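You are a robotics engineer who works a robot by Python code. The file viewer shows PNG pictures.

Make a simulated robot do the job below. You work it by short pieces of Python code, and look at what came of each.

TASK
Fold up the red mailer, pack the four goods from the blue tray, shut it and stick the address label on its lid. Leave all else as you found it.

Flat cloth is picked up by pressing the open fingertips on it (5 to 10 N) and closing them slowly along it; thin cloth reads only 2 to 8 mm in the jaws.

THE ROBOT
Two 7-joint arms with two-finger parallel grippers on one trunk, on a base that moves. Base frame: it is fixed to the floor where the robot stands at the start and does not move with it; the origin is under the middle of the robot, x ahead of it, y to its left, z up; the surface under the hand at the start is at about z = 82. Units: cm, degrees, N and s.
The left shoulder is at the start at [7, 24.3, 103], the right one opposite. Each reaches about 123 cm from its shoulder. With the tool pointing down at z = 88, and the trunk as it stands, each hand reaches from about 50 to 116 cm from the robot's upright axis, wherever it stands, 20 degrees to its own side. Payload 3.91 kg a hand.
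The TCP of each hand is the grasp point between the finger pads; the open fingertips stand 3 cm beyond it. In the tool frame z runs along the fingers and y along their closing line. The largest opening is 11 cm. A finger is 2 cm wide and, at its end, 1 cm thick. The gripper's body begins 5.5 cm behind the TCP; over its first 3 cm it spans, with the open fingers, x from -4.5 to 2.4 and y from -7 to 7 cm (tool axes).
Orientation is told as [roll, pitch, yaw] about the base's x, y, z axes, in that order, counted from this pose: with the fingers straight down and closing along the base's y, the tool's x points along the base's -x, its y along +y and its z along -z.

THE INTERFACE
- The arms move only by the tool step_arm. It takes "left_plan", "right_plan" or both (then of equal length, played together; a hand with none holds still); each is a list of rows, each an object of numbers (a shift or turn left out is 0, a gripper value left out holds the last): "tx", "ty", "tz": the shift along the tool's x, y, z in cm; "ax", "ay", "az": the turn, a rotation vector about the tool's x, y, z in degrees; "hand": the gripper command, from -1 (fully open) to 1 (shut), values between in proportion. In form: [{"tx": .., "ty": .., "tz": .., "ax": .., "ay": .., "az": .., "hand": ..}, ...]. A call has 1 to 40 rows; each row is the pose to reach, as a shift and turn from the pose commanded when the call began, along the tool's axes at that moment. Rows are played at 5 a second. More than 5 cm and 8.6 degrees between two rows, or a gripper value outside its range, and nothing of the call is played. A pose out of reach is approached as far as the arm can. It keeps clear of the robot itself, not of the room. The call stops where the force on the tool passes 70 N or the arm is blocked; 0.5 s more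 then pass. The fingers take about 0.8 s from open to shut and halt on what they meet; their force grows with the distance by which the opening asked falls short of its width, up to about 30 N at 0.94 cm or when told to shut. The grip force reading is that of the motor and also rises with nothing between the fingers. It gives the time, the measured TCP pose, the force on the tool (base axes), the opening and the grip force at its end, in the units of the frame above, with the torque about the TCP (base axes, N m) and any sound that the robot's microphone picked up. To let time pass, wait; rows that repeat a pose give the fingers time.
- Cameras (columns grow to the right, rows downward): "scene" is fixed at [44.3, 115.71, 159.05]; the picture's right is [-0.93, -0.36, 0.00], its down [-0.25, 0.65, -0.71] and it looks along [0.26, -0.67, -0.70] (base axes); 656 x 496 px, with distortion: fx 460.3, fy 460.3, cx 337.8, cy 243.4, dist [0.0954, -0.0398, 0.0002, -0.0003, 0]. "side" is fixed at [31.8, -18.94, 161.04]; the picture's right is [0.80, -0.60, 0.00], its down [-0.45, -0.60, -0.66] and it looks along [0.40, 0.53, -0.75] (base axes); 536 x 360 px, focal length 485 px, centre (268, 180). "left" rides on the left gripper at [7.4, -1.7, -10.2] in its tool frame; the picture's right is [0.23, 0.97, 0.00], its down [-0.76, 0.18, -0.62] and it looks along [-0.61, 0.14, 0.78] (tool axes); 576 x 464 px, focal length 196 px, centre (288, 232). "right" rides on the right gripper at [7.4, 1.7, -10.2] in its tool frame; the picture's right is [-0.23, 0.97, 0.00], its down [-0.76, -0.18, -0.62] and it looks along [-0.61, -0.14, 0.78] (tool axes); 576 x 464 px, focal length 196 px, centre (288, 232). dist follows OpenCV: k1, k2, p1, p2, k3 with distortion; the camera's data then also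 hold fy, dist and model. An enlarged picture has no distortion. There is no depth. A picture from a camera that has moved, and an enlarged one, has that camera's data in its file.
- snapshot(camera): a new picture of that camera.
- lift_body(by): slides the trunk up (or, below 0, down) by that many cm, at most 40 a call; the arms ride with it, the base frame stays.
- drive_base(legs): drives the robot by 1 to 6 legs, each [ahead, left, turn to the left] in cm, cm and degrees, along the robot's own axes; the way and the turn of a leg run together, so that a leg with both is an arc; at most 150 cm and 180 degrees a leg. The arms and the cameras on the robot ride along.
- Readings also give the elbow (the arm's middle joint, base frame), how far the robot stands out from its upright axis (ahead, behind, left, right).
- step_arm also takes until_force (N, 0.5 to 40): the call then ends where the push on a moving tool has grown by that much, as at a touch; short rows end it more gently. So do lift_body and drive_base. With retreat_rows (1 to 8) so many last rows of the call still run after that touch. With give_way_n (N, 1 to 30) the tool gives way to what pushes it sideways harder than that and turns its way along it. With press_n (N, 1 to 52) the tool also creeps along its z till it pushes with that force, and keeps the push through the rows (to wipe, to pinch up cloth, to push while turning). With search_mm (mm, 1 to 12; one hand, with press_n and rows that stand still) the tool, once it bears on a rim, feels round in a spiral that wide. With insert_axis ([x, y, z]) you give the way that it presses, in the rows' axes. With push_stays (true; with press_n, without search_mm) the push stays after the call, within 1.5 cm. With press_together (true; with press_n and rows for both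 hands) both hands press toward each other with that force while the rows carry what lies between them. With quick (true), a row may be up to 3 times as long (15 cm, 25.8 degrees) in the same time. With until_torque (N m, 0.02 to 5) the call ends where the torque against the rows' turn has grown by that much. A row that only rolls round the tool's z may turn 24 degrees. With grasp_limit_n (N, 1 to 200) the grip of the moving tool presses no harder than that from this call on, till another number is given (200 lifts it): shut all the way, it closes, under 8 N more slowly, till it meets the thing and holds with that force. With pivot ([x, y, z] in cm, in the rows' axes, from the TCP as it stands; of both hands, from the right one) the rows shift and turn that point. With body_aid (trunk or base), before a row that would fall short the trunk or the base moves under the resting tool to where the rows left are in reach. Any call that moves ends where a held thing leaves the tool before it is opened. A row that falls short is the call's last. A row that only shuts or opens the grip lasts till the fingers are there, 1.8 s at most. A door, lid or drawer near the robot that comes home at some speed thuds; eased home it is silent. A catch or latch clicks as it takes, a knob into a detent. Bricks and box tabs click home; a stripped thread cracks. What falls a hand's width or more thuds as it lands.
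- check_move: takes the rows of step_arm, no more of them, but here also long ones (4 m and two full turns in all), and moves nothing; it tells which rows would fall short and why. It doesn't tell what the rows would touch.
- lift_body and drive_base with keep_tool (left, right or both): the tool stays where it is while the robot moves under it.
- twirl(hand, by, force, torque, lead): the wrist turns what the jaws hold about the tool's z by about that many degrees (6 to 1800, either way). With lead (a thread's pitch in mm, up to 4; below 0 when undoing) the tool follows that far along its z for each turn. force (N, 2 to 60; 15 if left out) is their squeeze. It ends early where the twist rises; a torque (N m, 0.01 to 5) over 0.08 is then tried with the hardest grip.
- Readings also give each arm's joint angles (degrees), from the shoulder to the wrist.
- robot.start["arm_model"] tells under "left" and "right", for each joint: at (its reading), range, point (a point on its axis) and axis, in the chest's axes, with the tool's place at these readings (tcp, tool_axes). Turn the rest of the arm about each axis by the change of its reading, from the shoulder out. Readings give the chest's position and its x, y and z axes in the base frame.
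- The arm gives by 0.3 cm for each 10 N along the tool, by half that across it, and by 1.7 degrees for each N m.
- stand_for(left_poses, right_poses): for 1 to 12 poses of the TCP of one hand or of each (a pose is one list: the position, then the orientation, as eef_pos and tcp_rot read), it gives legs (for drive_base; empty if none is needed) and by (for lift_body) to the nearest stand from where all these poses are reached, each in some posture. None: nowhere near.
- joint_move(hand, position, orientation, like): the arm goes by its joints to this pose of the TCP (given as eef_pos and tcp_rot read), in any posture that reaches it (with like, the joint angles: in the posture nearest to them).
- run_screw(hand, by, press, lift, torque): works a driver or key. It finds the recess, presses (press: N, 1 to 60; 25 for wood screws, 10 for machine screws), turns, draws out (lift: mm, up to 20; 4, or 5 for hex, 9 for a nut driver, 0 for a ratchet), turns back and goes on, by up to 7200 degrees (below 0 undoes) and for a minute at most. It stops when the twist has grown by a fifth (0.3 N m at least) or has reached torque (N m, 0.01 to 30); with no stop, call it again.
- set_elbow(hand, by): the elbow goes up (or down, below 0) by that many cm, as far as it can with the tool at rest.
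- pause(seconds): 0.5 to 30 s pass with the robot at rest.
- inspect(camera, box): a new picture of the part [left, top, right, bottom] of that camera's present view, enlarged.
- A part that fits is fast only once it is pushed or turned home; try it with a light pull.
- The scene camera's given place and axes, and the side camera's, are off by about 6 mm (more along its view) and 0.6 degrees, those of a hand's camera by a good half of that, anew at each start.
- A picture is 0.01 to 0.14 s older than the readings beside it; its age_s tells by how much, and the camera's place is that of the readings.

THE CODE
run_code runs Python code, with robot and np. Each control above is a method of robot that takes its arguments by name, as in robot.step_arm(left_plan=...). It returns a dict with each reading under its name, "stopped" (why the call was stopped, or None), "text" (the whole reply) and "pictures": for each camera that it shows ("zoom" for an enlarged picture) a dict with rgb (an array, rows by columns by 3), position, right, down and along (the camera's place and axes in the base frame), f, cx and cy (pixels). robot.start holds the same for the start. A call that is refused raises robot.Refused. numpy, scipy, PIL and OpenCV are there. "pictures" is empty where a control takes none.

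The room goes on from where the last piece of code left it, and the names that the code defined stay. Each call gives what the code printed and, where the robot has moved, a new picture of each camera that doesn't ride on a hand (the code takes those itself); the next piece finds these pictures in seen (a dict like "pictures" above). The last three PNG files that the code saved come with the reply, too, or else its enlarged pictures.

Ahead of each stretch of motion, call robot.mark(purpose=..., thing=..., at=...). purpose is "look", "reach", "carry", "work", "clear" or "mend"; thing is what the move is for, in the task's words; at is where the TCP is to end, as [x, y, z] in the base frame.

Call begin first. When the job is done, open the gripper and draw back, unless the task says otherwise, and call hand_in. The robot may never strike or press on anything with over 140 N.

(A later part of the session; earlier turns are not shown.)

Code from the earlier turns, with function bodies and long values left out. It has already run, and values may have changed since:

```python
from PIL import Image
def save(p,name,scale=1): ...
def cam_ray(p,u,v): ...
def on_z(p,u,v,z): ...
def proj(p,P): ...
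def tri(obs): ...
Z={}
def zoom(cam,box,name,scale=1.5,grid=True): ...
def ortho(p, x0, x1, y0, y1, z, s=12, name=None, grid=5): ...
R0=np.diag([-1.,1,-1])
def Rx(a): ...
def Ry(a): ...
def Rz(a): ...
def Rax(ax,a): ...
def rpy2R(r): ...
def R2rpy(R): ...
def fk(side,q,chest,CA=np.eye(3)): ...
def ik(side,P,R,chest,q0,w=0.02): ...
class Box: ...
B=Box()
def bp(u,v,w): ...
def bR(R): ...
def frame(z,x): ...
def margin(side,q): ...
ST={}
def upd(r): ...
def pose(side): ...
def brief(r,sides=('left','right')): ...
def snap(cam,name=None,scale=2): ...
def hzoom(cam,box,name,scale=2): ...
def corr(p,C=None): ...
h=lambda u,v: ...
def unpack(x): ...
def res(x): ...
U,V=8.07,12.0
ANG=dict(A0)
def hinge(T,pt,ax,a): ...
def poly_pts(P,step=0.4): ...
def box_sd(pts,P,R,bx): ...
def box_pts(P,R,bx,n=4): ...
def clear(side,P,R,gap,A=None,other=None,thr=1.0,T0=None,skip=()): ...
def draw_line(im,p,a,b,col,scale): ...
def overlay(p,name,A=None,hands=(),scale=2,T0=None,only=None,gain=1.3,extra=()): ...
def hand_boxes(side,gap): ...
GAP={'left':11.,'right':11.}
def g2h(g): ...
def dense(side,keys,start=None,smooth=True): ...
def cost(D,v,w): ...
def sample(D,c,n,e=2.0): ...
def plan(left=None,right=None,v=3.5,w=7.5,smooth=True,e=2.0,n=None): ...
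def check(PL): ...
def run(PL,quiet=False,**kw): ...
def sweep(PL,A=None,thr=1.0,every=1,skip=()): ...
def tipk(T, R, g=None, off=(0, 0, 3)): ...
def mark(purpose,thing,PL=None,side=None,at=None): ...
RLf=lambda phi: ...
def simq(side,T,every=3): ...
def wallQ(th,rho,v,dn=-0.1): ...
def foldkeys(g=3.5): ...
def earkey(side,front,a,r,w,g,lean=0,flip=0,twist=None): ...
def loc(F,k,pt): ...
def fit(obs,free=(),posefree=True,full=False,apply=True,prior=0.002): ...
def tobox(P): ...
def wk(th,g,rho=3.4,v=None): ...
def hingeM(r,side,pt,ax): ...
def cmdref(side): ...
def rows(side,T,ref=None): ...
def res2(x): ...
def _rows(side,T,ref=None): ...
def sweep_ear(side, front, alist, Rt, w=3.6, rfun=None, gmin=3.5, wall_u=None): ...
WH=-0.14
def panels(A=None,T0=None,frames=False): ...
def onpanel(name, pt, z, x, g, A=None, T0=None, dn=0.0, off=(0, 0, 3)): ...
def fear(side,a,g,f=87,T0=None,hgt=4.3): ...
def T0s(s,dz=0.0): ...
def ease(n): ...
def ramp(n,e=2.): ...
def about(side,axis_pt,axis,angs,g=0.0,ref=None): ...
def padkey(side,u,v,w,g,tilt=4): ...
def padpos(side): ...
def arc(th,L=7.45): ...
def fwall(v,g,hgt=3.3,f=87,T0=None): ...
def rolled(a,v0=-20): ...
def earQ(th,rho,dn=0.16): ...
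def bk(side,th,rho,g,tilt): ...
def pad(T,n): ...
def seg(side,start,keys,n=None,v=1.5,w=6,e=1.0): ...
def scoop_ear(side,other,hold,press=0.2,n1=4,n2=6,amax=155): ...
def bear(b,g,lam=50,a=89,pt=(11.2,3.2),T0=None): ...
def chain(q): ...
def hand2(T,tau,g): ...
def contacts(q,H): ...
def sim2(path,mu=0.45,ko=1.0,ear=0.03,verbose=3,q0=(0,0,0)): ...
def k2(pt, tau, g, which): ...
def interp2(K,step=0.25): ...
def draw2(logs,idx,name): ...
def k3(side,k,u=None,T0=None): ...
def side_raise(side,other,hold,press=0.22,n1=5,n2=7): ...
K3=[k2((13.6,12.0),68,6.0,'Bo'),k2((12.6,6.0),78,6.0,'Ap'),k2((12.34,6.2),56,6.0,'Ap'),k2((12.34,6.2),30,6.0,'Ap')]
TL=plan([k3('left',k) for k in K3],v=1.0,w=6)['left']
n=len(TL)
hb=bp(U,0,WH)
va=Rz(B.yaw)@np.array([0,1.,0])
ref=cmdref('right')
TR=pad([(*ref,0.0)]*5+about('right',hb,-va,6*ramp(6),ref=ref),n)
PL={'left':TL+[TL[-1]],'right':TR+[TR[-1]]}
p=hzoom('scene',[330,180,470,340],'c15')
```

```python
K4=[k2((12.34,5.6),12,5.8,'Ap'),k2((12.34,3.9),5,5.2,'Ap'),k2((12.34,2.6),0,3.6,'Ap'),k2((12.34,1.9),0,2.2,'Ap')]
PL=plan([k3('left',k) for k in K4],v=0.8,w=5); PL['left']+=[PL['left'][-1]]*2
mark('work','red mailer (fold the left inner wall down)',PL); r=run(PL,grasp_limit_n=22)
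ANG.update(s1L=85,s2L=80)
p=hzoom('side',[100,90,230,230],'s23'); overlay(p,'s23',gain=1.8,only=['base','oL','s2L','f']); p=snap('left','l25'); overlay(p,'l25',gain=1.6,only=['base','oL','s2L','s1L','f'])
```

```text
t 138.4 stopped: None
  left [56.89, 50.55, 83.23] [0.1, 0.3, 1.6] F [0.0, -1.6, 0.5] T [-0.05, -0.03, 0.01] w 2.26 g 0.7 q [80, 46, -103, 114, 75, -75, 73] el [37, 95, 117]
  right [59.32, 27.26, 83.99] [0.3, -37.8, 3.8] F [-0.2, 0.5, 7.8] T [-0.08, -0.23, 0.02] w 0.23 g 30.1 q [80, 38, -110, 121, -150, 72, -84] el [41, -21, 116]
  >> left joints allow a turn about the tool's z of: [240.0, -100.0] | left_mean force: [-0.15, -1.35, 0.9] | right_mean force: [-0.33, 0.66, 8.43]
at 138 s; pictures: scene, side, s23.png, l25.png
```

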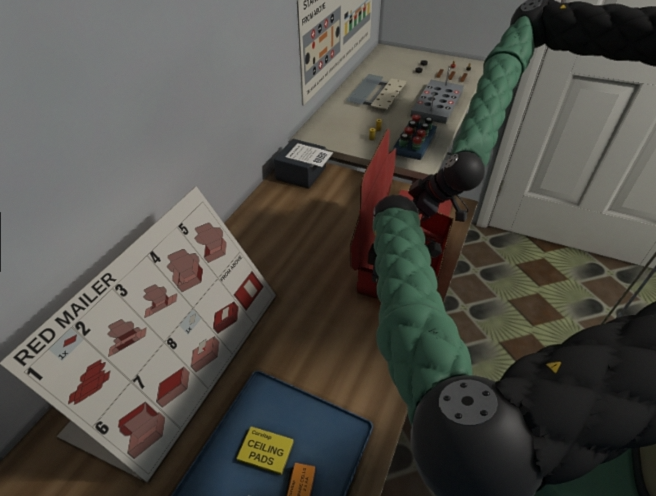

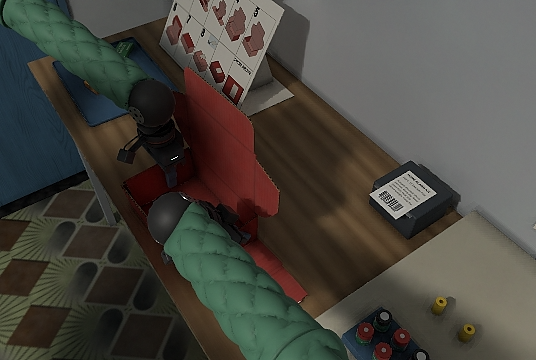

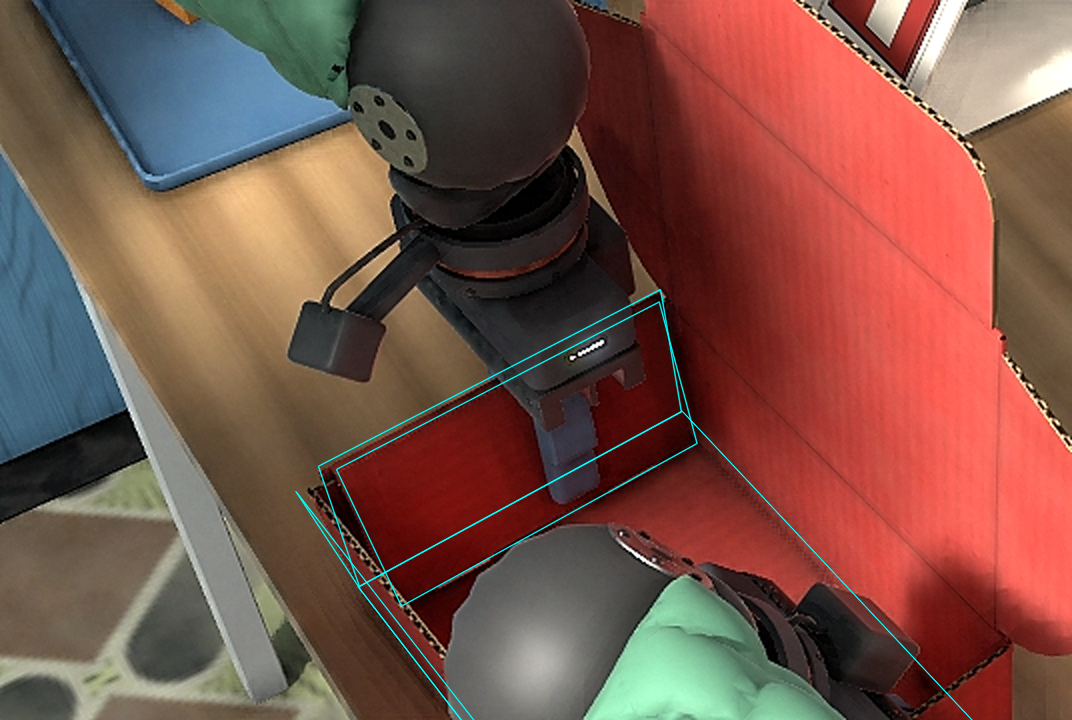

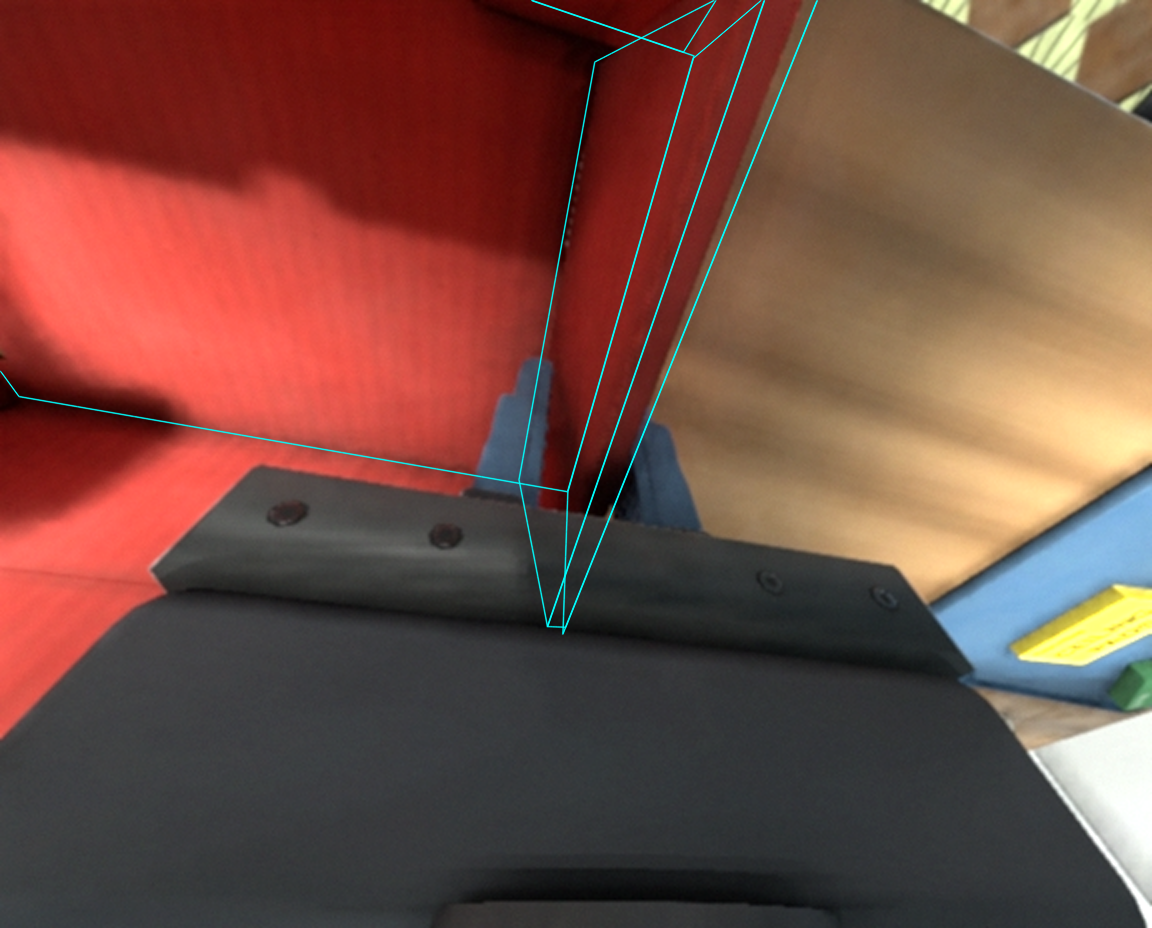

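```python
P,R=pose('left'); vv=Rz(B.yaw)@np.array([0,1.,0]); print(tobox(P).round(2))
PL={'left':[(P+vv*a,R,g) for a,g in ((0.25,1.6),(0.5,1.1),(0.62,0.6),(0.62,0.0),(0.62,0.0),(0.62,0.0))]}
mark('work','red mailer (press the left tabs into their slots)',PL); r=run(PL,grasp_limit_n=18); print(r['text'][-300:])
p=hzoom('left',[240,10,400,170],'l26')
im=np.array(Image.open('l26.png')).astype(float); Image.fromarray(np.clip(255*(im/255)**0.6,0,255).astype('uint8')).save('l26.png')
```

```text
[ 1.28 11.16  4.98]
t 140.0 stopped: None
  left [56.74, 50.97, 83.19] [0.3, 0.0, 1.5] F [3.3, -5.2, 0.4] T [0.1, -0.09, 0.2] w 0.89 g 20.3 q [80, 46, -103, 114, 74, -75, 73] el [37, 95, 117]
  right [59.23, 27.4, 83.97] [0.8, -37.6, 3.9] F [-1.9, 3.5, 8.9] T [0.04, -0.26, 0.19] w 0.23 g 30.2 q [80, 38, -110, 121, -150, 72, -84] el [41, -21, 116]
  >> left joints allow a turn about the tool's z of: [240.0, -100.0] | left_mean force: [3.19, -5.41, -0.28] | right_mean force: [-1.64, 3.9, 8.22]
s allow a turn about the tool's z of: [240.0, -100.0]
trunk travel left (down, up): [-69.2, 24.8]
robot x, y, heading: [-9.67, 34.35, -0.4]
stands out: [72.1, 27.0, 69.4, 63.9]
chest position: [-8.72, 34.47, 124.55]
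chest axes: [[1.0, -0.0027, -0.0091], [0.0027, 1.0, -0.0005], [0.0091, 0.0005, 1.0]]
at 140 s; pictures: scene, side, l26.png
```

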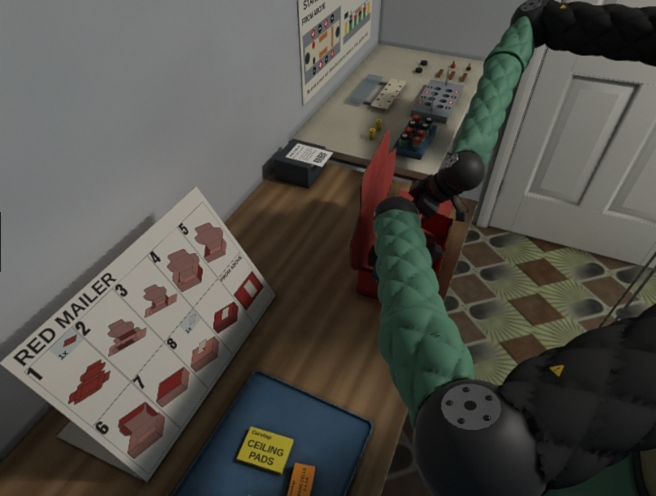

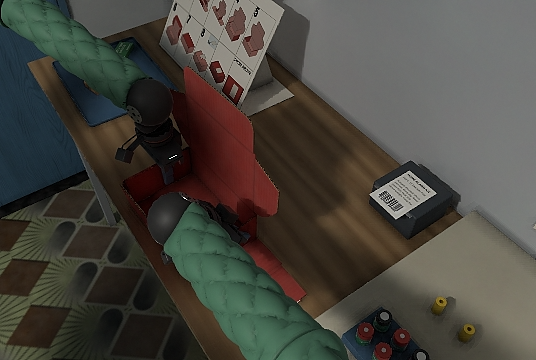

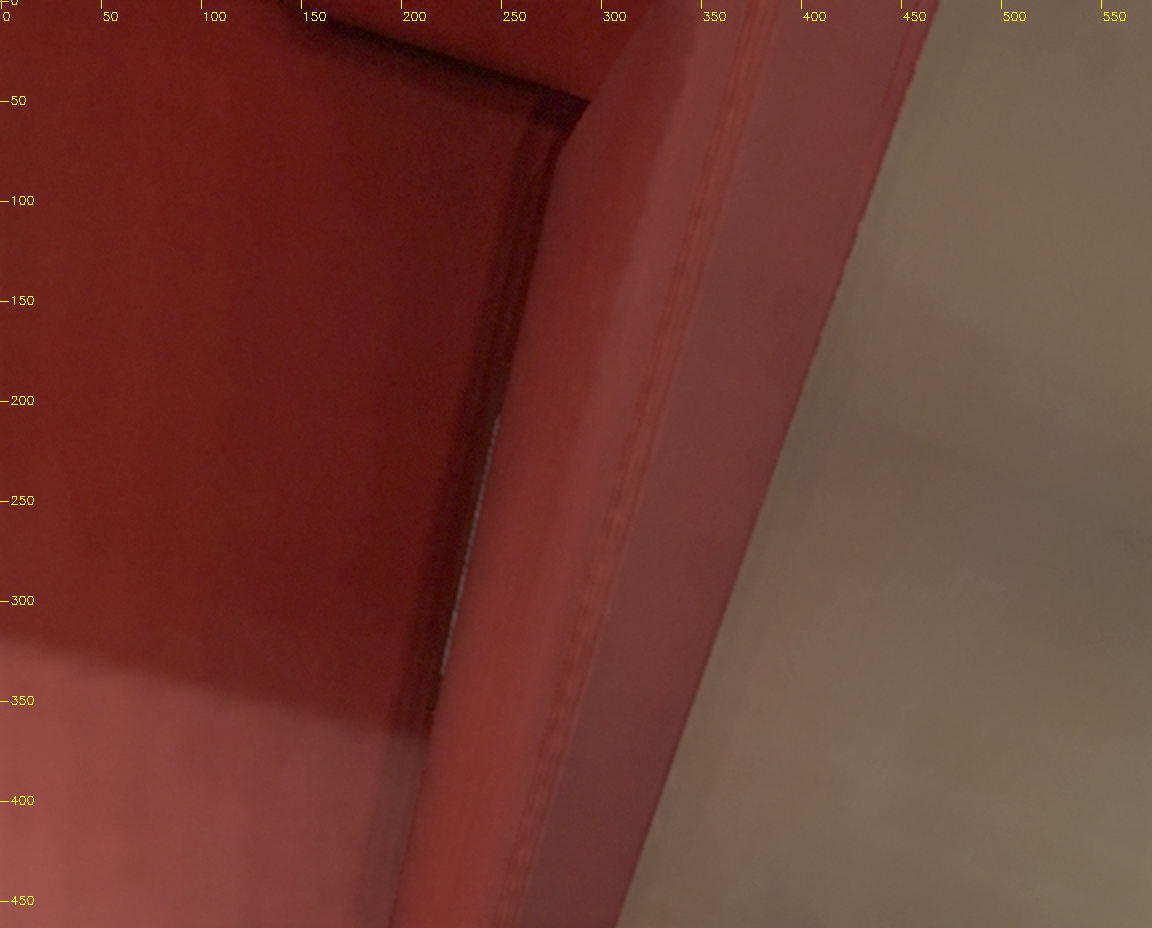

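```python
P,R=pose('left')
PL={'left':[(P-vv*0.05-[0,0,a],R,0.0) for a in (0.15,0.35,0.55,0.75,0.95,0.95)]}
mark('work','red mailer (press the left tabs into their slots)',PL); r=run(PL,grasp_limit_n=200); print(r.keys())
p=hzoom('left',[240,10,400,170],'l27'); hzoom('side',[112,150,200,220],'s24')
def gam(n_,g=0.6):
    im=np.array(Image.open(n_+'.png')).astype(float); Image.fromarray(np.clip(255*(im/255)**g,0,255).astype('uint8')).save(n_+'.png')
gam('l27'); gam('s24')
```

```text
t 141.3 stopped: None
  left [56.79, 51.2, 83.14] [0.1, -0.1, 1.4] F [-4.9, -0.7, 20.0] T [-0.01, 0.16, 0.16] w 0.89 g 20.0 q [80, 46, -103, 114, 75, -75, 72] el [36, 95, 116]
  right [59.23, 27.39, 83.97] [0.4, -37.6, 4.0] F [0.3, 4.4, 7.7] T [-0.08, -0.13, 0.19] w 0.23 g 30.1 q [80, 38, -110, 121, -150, 72, -84] el [41, -21, 116]
  >> left joints allow a turn about the tool's z of: [240.0, -100.0]
  off left [0.05 0.28 0.9 ] 0.2
dict_keys(['stopped', 'text', 'clock', 'left_eef_pos', 'left_tcp_rot', 'left_contact_force', 'left_torque', 'left_gripper_width', 'left_grip_force', 'left_joint angles', 'left_elbow', 'right_eef_pos', 'right_tcp_rot', 'right_contact_force', 'right_torque', 'right_gripper_width', 'right_grip_force', 'right_joint angles', 'right_elbow', "left joints allow a turn about the tool's z of", 'trunk travel left (down, up)', 'robot x, y, heading', 'stands out', 'chest position', 'chest axes', 'pictures'])
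at 141 s; pictures: scene, side, l27.png, s24.png
```

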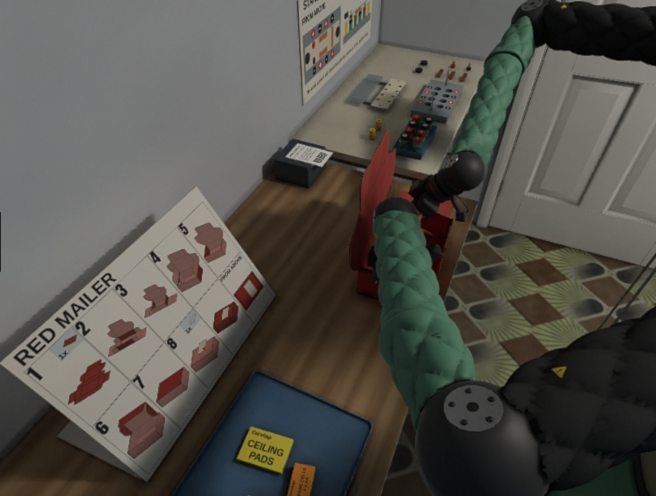

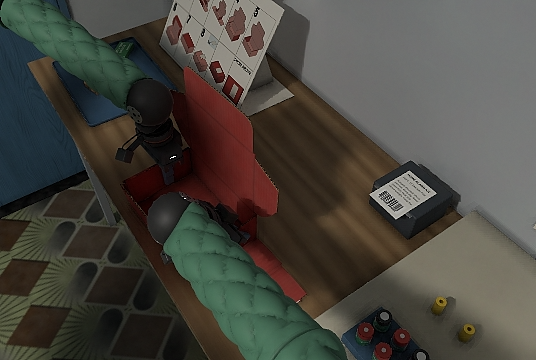

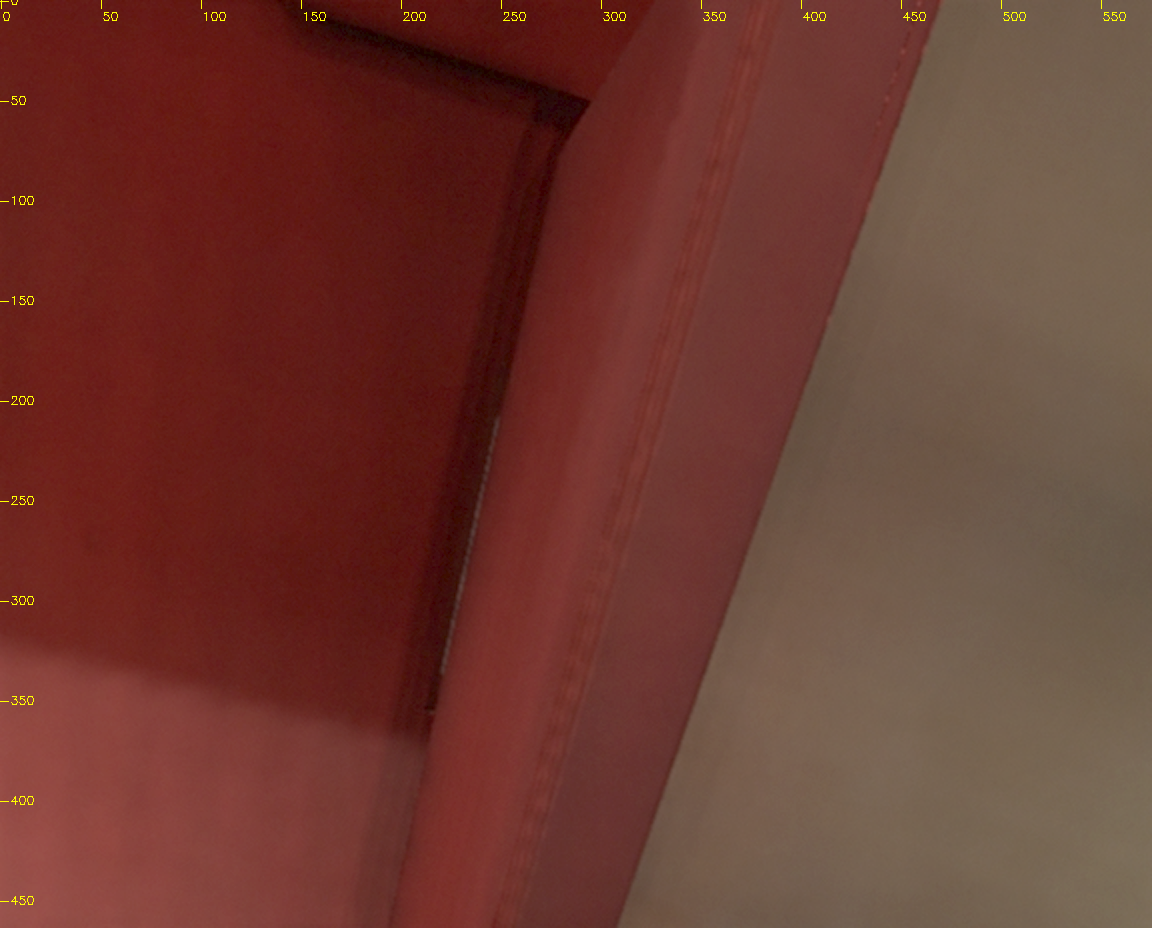

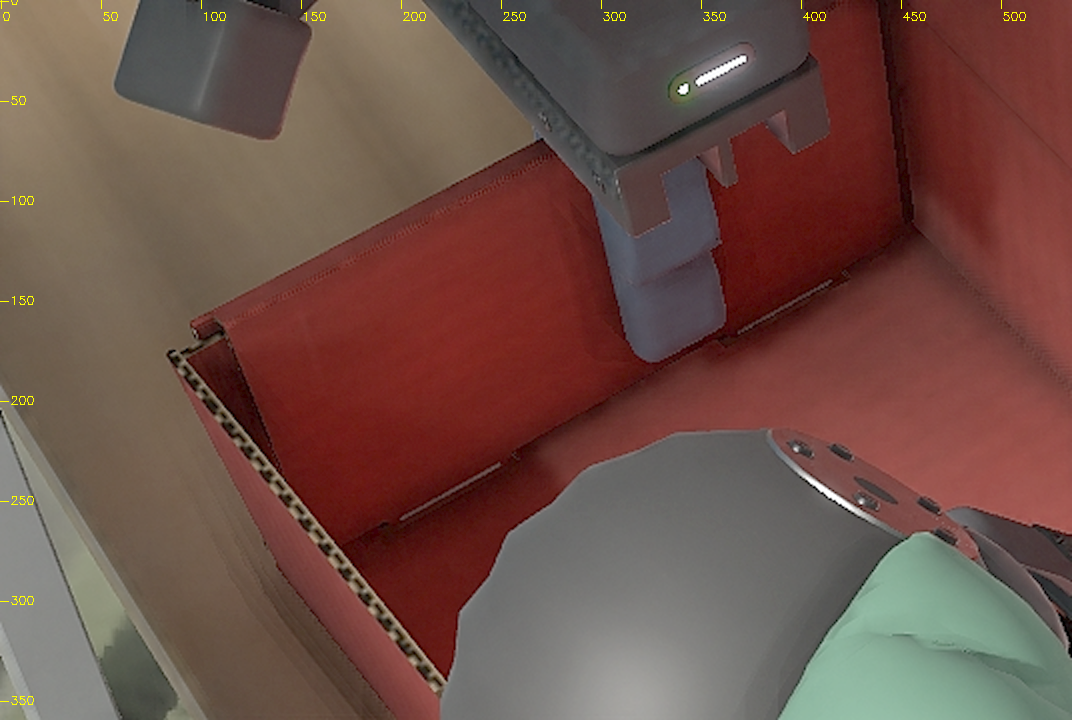

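```python
import inspect as _ins
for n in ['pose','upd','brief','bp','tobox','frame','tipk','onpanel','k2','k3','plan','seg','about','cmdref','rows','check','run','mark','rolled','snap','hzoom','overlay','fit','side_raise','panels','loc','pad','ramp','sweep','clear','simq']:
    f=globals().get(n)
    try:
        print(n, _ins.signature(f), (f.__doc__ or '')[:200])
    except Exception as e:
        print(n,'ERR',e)
print(ANG); print(GAP); print(B.c,B.yaw)
print({k:(v if not isinstance(v,dict) else '...') for k,v in ST.items() if k not in ('text','pictures')})
snap('scene','a0'); snap('side','a1'); snap('left','a2')
```

```text
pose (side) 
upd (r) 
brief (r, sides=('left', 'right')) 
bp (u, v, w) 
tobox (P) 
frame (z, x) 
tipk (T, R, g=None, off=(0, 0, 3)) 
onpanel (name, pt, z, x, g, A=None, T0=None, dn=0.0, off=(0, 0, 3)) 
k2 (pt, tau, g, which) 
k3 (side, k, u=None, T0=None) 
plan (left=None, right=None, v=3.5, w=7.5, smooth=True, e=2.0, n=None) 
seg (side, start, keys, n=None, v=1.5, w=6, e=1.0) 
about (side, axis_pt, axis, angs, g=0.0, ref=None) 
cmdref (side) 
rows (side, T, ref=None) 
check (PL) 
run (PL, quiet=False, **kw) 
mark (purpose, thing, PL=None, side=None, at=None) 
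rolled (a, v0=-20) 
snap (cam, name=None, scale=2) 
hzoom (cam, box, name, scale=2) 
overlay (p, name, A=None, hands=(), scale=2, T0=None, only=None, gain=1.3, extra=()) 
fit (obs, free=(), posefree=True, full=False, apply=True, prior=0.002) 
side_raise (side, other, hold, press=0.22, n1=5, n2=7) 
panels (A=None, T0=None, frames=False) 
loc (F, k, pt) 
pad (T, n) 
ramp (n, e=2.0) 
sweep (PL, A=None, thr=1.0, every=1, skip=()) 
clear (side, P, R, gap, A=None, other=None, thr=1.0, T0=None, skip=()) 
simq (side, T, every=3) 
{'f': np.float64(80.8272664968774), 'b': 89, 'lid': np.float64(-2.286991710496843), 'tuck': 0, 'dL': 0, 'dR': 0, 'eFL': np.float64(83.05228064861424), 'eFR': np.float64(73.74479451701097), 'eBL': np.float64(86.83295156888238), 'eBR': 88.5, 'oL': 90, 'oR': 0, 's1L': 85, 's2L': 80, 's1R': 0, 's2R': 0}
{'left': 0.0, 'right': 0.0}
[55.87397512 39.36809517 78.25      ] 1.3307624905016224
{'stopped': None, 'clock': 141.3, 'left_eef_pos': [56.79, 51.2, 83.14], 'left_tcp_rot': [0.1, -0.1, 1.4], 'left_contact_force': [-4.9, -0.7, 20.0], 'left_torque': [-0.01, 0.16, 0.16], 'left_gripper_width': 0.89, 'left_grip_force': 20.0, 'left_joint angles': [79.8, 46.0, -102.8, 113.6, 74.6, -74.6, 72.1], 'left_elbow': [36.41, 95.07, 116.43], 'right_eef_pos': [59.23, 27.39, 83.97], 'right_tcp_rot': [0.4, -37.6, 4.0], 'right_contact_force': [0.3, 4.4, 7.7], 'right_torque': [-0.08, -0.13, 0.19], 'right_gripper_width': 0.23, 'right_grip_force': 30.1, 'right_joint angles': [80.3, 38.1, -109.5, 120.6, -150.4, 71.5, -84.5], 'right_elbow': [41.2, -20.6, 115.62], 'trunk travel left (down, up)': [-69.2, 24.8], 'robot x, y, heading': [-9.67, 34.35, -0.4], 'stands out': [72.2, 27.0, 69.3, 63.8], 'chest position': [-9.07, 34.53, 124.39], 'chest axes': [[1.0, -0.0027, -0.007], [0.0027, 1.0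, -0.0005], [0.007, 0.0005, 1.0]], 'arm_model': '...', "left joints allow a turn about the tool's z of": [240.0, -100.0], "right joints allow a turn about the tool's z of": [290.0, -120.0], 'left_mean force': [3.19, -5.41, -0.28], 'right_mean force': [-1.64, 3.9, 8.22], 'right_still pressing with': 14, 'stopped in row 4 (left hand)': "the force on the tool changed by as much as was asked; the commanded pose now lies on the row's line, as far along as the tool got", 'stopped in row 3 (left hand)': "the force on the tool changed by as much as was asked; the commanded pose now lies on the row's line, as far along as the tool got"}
at 141 s; pictures: a0.png, a1.png, a2.png
```

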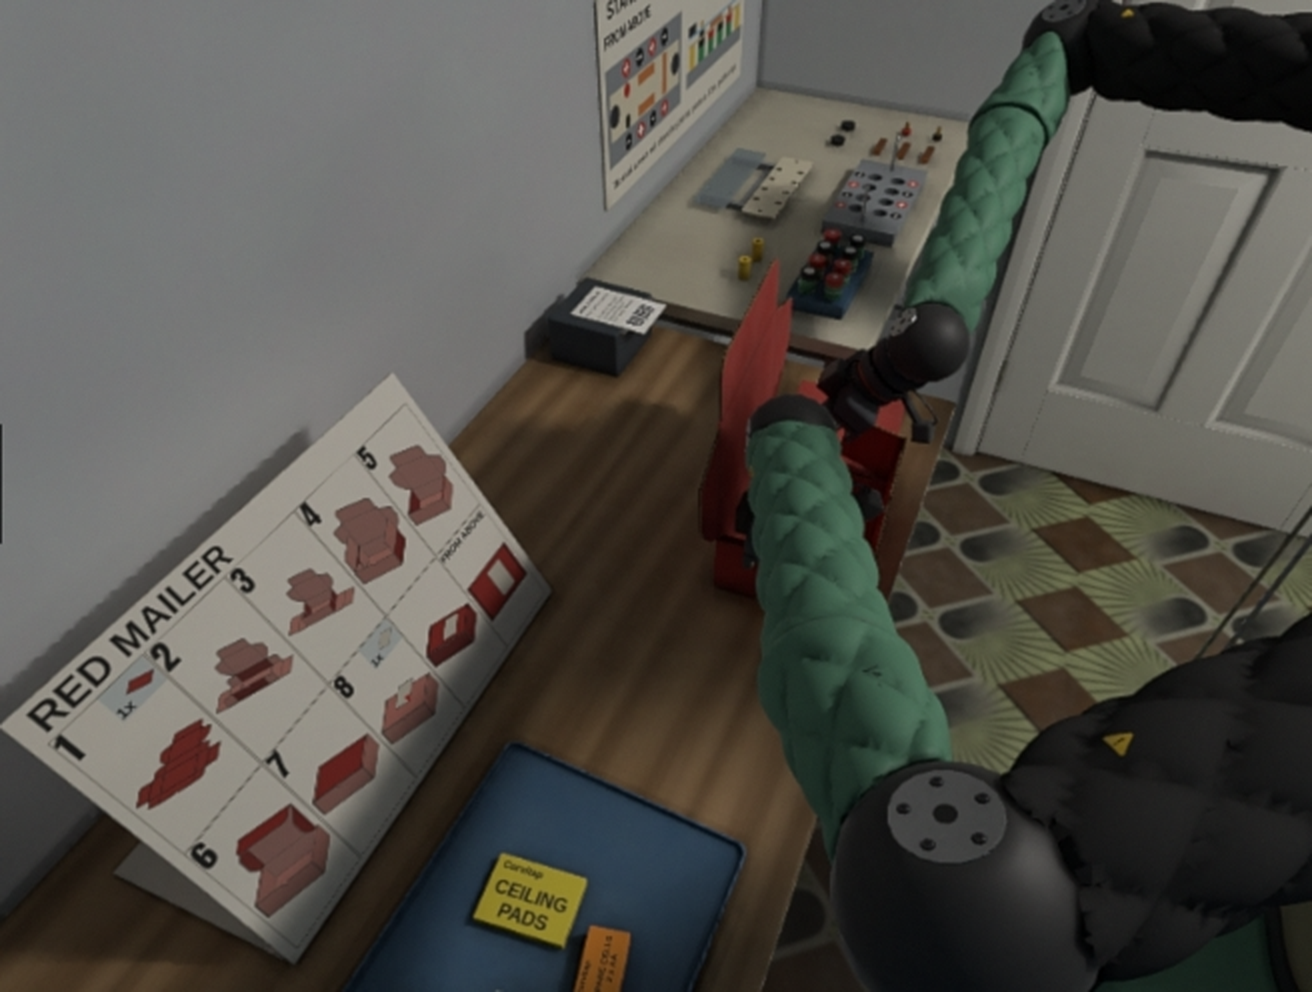

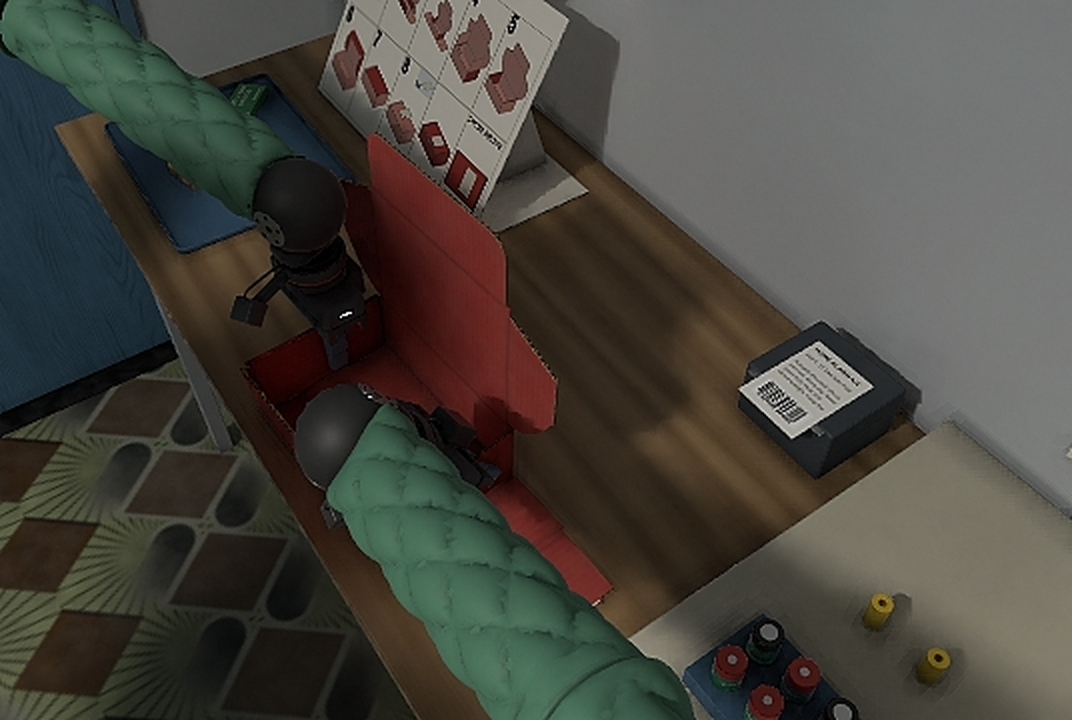

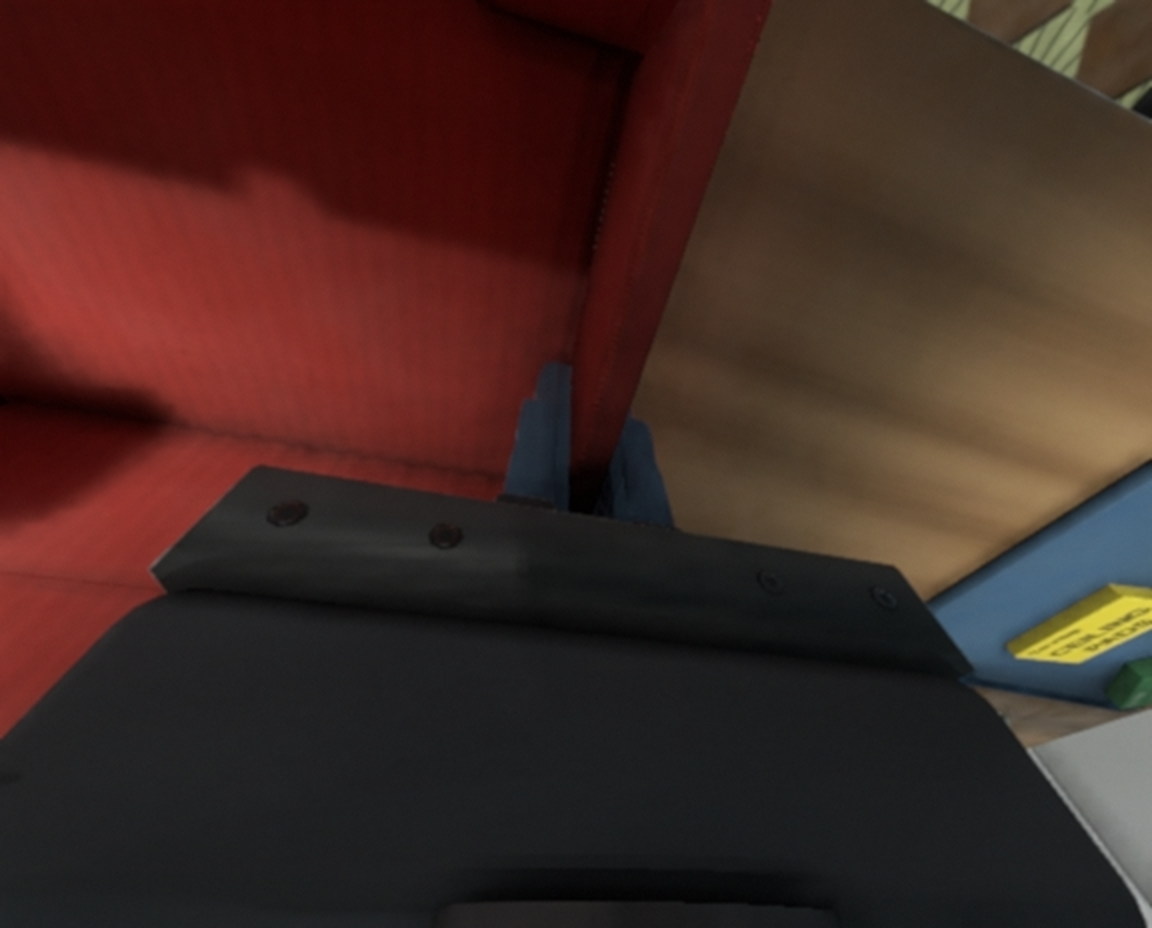

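```python
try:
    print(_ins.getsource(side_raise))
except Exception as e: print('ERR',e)
hzoom('left',[270,20,350,140],'z1'); hzoom('side',[130,160,200,210],'z2')
gam('z1'); gam('z2')
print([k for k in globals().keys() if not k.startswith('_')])
```

```text
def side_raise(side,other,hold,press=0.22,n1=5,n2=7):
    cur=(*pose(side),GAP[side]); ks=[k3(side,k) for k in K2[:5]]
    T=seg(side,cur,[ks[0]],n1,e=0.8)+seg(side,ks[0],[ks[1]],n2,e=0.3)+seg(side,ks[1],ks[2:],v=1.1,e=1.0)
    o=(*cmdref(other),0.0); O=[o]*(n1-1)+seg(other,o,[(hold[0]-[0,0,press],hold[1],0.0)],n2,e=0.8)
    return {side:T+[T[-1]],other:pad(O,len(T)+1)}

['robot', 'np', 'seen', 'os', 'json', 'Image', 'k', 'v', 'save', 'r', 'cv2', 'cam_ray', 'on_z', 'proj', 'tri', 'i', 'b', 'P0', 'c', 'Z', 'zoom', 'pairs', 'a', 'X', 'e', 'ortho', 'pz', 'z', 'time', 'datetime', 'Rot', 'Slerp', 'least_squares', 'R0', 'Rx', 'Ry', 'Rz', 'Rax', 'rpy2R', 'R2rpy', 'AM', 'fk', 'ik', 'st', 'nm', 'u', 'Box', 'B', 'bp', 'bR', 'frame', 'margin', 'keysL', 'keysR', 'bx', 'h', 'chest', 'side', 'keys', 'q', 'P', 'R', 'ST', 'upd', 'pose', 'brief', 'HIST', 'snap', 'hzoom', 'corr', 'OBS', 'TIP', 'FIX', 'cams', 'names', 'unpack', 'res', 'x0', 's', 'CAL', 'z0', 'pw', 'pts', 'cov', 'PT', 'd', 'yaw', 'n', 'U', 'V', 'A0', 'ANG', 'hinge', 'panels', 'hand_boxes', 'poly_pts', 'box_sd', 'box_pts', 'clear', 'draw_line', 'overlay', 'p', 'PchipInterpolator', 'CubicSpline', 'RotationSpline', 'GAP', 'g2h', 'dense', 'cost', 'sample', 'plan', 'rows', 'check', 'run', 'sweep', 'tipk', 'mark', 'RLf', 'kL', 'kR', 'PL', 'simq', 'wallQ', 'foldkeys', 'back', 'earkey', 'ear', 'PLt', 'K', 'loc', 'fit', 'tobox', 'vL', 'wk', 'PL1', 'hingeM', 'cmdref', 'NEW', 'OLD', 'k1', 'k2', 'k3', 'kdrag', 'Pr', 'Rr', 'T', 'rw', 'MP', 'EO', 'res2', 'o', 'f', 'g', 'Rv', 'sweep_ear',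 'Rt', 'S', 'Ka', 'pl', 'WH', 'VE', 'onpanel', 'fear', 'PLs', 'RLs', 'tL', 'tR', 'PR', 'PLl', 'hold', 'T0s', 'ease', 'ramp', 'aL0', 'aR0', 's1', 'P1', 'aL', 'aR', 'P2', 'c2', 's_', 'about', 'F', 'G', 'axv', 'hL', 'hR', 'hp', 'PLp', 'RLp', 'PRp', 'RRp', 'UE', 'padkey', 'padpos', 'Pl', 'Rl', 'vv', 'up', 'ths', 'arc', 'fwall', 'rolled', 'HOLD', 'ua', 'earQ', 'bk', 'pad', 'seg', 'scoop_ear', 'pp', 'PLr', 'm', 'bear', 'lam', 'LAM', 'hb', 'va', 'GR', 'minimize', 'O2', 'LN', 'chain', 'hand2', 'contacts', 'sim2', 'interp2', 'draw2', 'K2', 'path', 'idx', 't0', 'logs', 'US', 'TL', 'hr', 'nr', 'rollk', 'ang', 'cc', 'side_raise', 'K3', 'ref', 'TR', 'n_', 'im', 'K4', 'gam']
at 141 s; pictures: z1.png, z2.png
```

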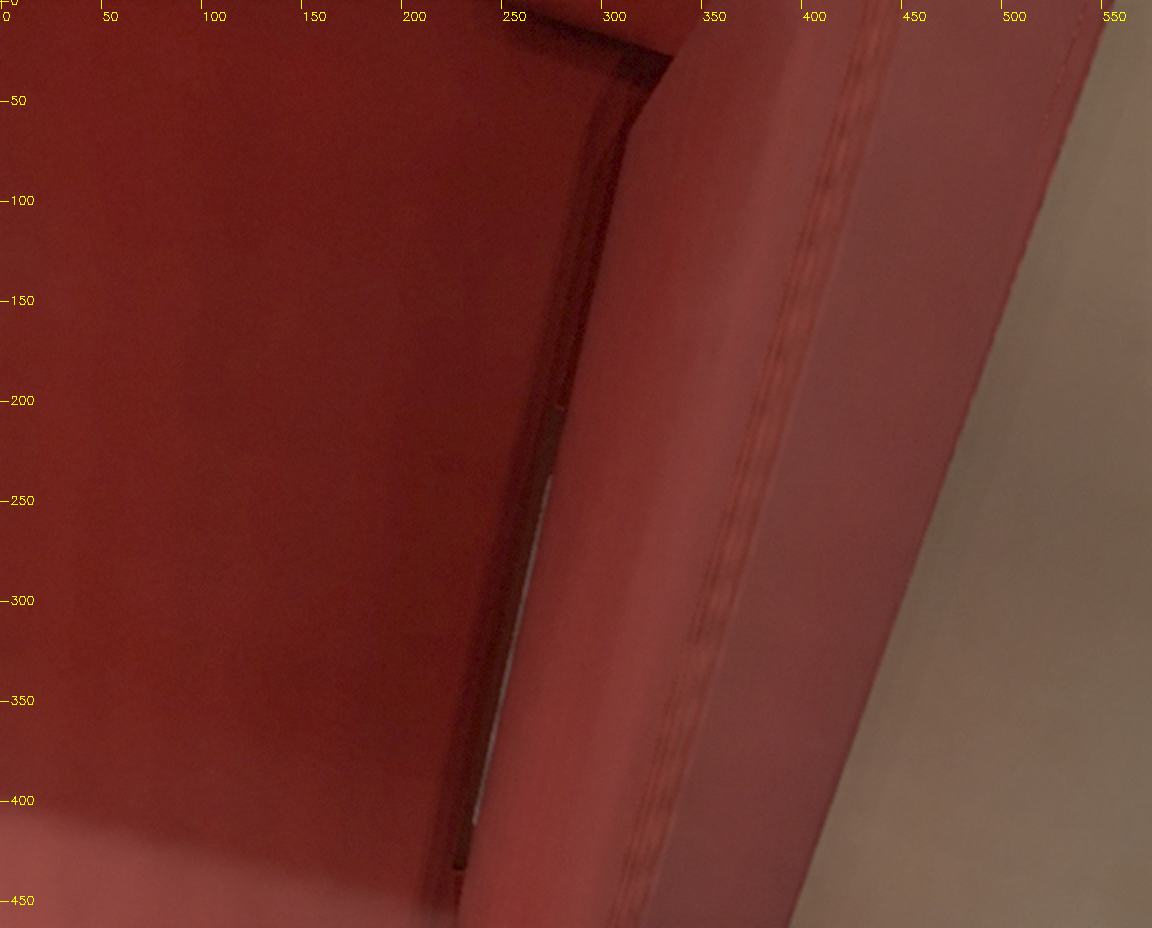

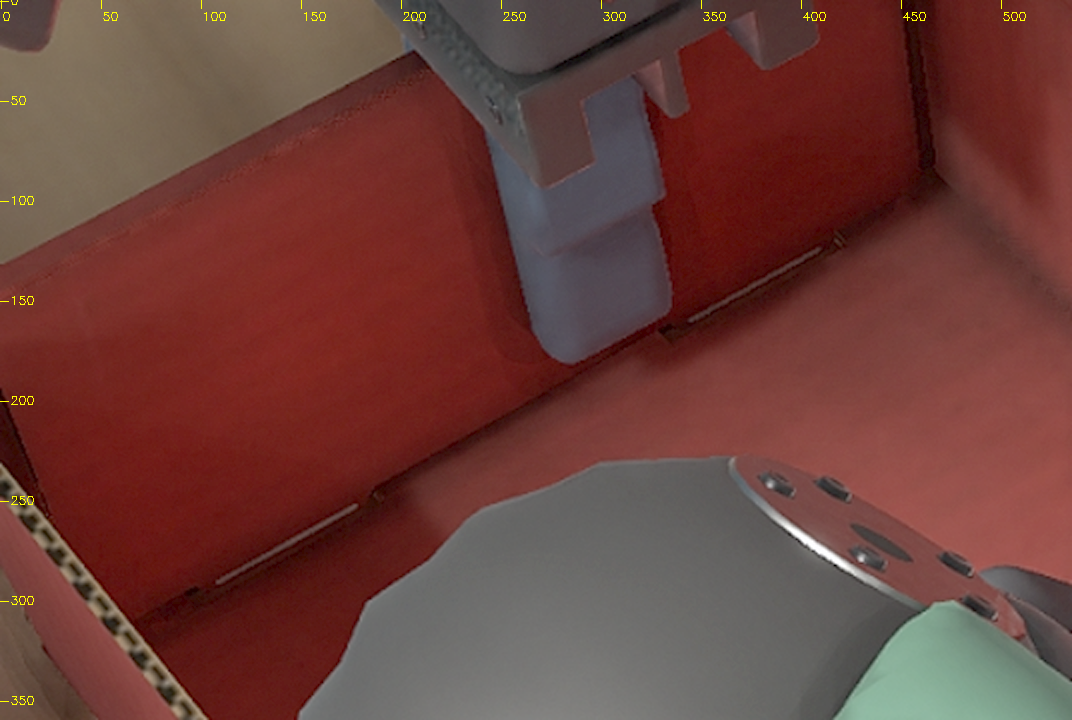

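```python
P,R=pose('left'); print(tobox(P))
def presskey(side,u,v,w,th=28,g=0.72): return (bp(u,v,w),bR(Ry(-th)@R0),g)
k1_=presskey('left',1.2,11.83,4.75)
print(R2rpy(k1_[1]))
c0=(*cmdref('left'),0.0)
T=[(P,R,0.72)]*2+seg('left',(P,R,0.72),[k1_],v=1,w=6,e=1)
PL={'left':T}
print(clear('left',*k1_,A={'s1L':90,'s2L':90},other=('right',*pose('right'),0.2)))
check(PL)
mark('work','left side wall of the red mailer',PL)
r=run(PL,grasp_limit_n=200); print(r['text'])
hzoom('side',[115,150,200,215],'z2'); gam('z2')
```

```text
[ 1.19056314 11.80743973  4.89      ]
[  0.         -28.           1.33076249]
['fin+1/eFL:0.4', 'tip+1/eBL:-0.1', 'fin+1/eBL:-0.1', 'tip-1/eBL:0.6', 'fin-1/eBL:0.7', 'tip+1/oL:0.0', 'fin+1/oL:0.0', 'tip-1/oL:0.7', 'fin-1/oL:0.7', 'body/oL:0.9', 'fin+1/s1L:0.0', 'fin-1/s1L:0.0', 'body/s1L:0.9', 'tip+1/s2L:0.7', 'fin+1/s2L:0.7', 'tip-1/s2L:0.0', 'fin-1/s2L:0.0', 'body/s2L:0.9']
8 rows: every row is in reach
t 143.5 stopped: None
  left [56.86, 51.14, 82.76] [0.0, -27.3, 1.0] F [0.6, -3.5, 0.0] T [-0.04, 0.19, -0.13] w 0.92 g 5.8 q [77, 49, -105, 123, 39, -71, 88] el [35, 97, 115]
  right [59.28, 27.32, 84.03] [0.3, -37.5, 3.7] F [-0.7, 1.5, 9.3] T [0.01, -0.13, 0.09] w 0.23 g 30.3 q [80, 38, -110, 121, -150, 72, -84] el [41, -21, 116]
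  >> left joints allow a turn about the tool's z of: [290.0, -170.0]
  off left [ 0.06 -0.08 -0.24] 0.8
clock: 143.5
left_eef_pos: [56.86, 51.14, 82.76]
left_tcp_rot: [0.0, -27.3, 1.0]
left_contact_force: [0.6, -3.5, 0.0]
left_torque: [-0.04, 0.19, -0.13]
left_gripper_width: 0.92
left_grip_force: 5.8
left_joint angles: [76.9, 48.9, -105.2, 123.2, 39.3, -71.4, 88.4]
left_elbow: [34.53, 97.04, 114.98]
right_eef_pos: [59.28, 27.32, 84.03]
right_tcp_rot: [0.3, -37.5, 3.7]
right_contact_force: [-0.7, 1.5, 9.3]
right_torque: [0.01, -0.13, 0.09]
right_gripper_width: 0.23
right_grip_force: 30.3
right_joint angles: [80.3, 38.2, -109.5, 120.8, -150.4, 71.7, -84.3]
right_elbow: [40.87, -20.53, 115.8]
left joints allow a turn about the tool's z of: [290.0, -170.0]
trunk travel left (down, up): [-69.2, 24.8]
robot x, y, heading: [-9.67, 34.35, -0.4]
stands out: [71.7, 27.0, 71.4, 63.8]
chest position: [-8.67, 34.5, 124.6]
chest axes: [[1.0, -0.0028, -0.0086], [0.0028, 1.0, -0.0007], [0.0086, 0.0006, 1.0]]
at 143 s; pictures: scene, side, z2.png
```

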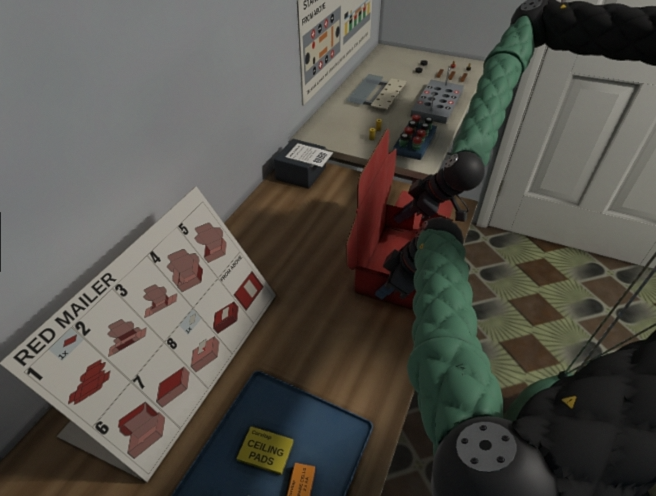

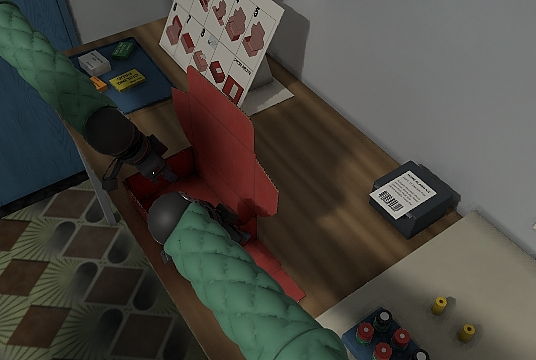

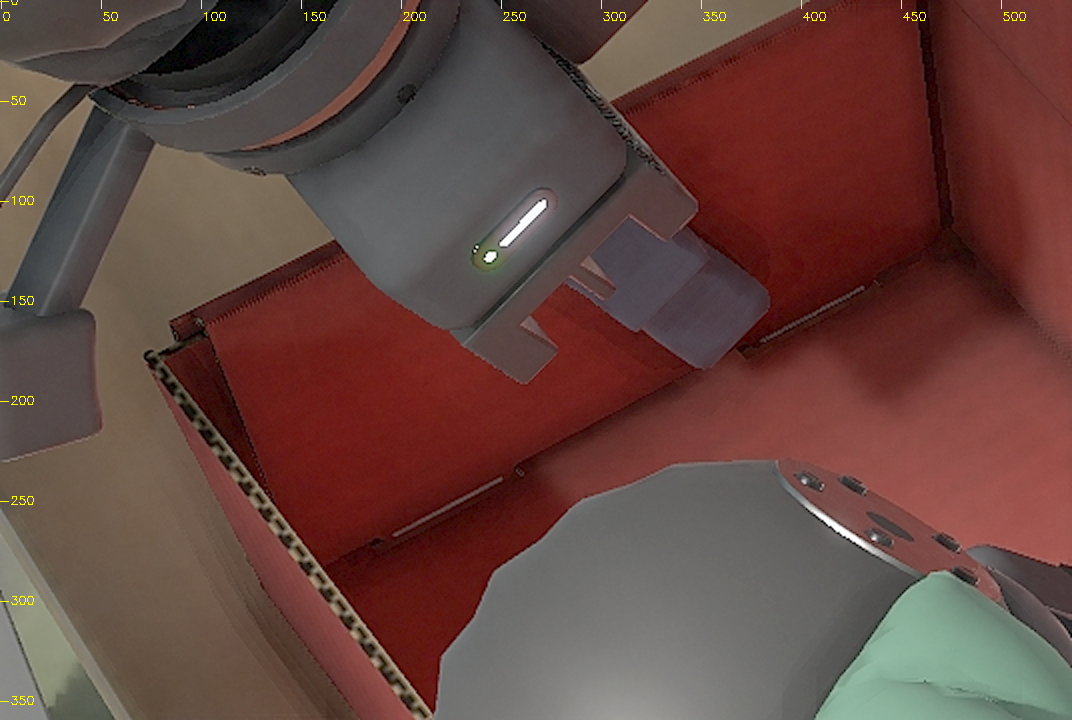

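```python
P,R=cmdref('left'); print(tobox(P))
T=[(P-[0,0,d],R,0.72) for d in (0.3,0.55,0.8,1.0,1.2,1.4,1.55,1.55)]
PL={'left':T}
mark('work','left side wall of the red mailer',PL)
r=run(PL,until_force=26); print(r['text']); print(tobox(pose('left')[0]))
hzoom('side',[115,150,200,215],'z2'); gam('z2')
```

```text
[ 1.24967233 11.7985349   4.51329409]
t 145.5 stopped: stopped in row 8 (left hand): the force on the tool changed by as much as was asked; the commanded pose now lies on the row's line, as far along as the tool got
  left [56.71, 51.19, 82.09] [0.0, -26.1, 0.9] F [-0.2, 0.1, 3.2] T [-0.06, 0.27, -0.14] w 0.94 g 6.2 q [77, 49, -105, 122, 40, -71, 88] el [35, 97, 115]
  right [59.31, 27.32, 84.03] [0.3, -37.5, 3.9] F [1.4, 0.5, 2.0] T [-0.06, 0.09, 0.01] w 0.23 g 30.5 q [80, 38, -110, 121, -151, 72, -84] el [41, -21, 116]
  >> left joints allow a turn about the tool's z of: [290.0, -170.0] | stopped in row 8 (left hand): the force on the tool changed by as much as was asked; the commanded pose now lies on the row's line, as far along as the tool got
  off left [-0.14 -0.    0.88] 1.2
clock: 145.5
left_eef_pos: [56.71, 51.19, 82.09]
left_tcp_rot: [0.0, -26.1, 0.9]
left_contact_force: [-0.2, 0.1, 3.2]
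left_torque: [-0.06, 0.27, -0.14]
left_gripper_width: 0.94
left_grip_force: 6.2
left_joint angles: [76.6, 48.7, -105.4, 122.5, 40.2, -70.9, 87.9]
left_elbow: [34.59, 96.77, 115.0]
right_eef_pos: [59.31, 27.32, 84.03]
right_tcp_rot: [0.3, -37.5, 3.9]
right_contact_force: [1.4, 0.5, 2.0]
right_torque: [-0.06, 0.09, 0.01]
right_gripper_width: 0.23
right_grip_force: 30.5
right_joint angles: [80.1, 38.1, -109.6, 120.7, -150.7, 71.8, -84.2]
right_elbow: [40.87, -20.53, 115.8]
left joints allow a turn about the tool's z of: [290.0, -170.0]
trunk travel left (down, up): [-69.4, 24.6]
robot x, y, heading: [-9.67, 34.35, -0.4]
stands out: [71.8, 27.0, 71.3, 63.7]
chest position: [-8.64, 34.57, 124.73]
chest axes: [[1.0, -0.0029, -0.0089], [0.0029, 1.0, -0.0008], [0.0089, 0.0008, 1.0]]
stopped in row 8 (left hand): the force on the tool changed by as much as was asked; the commanded pose now lies on the row's line, as far along as the tool got
[ 1.11035248 11.79930035  3.84      ]
at 146 s; pictures: scene, side, z2.png
```

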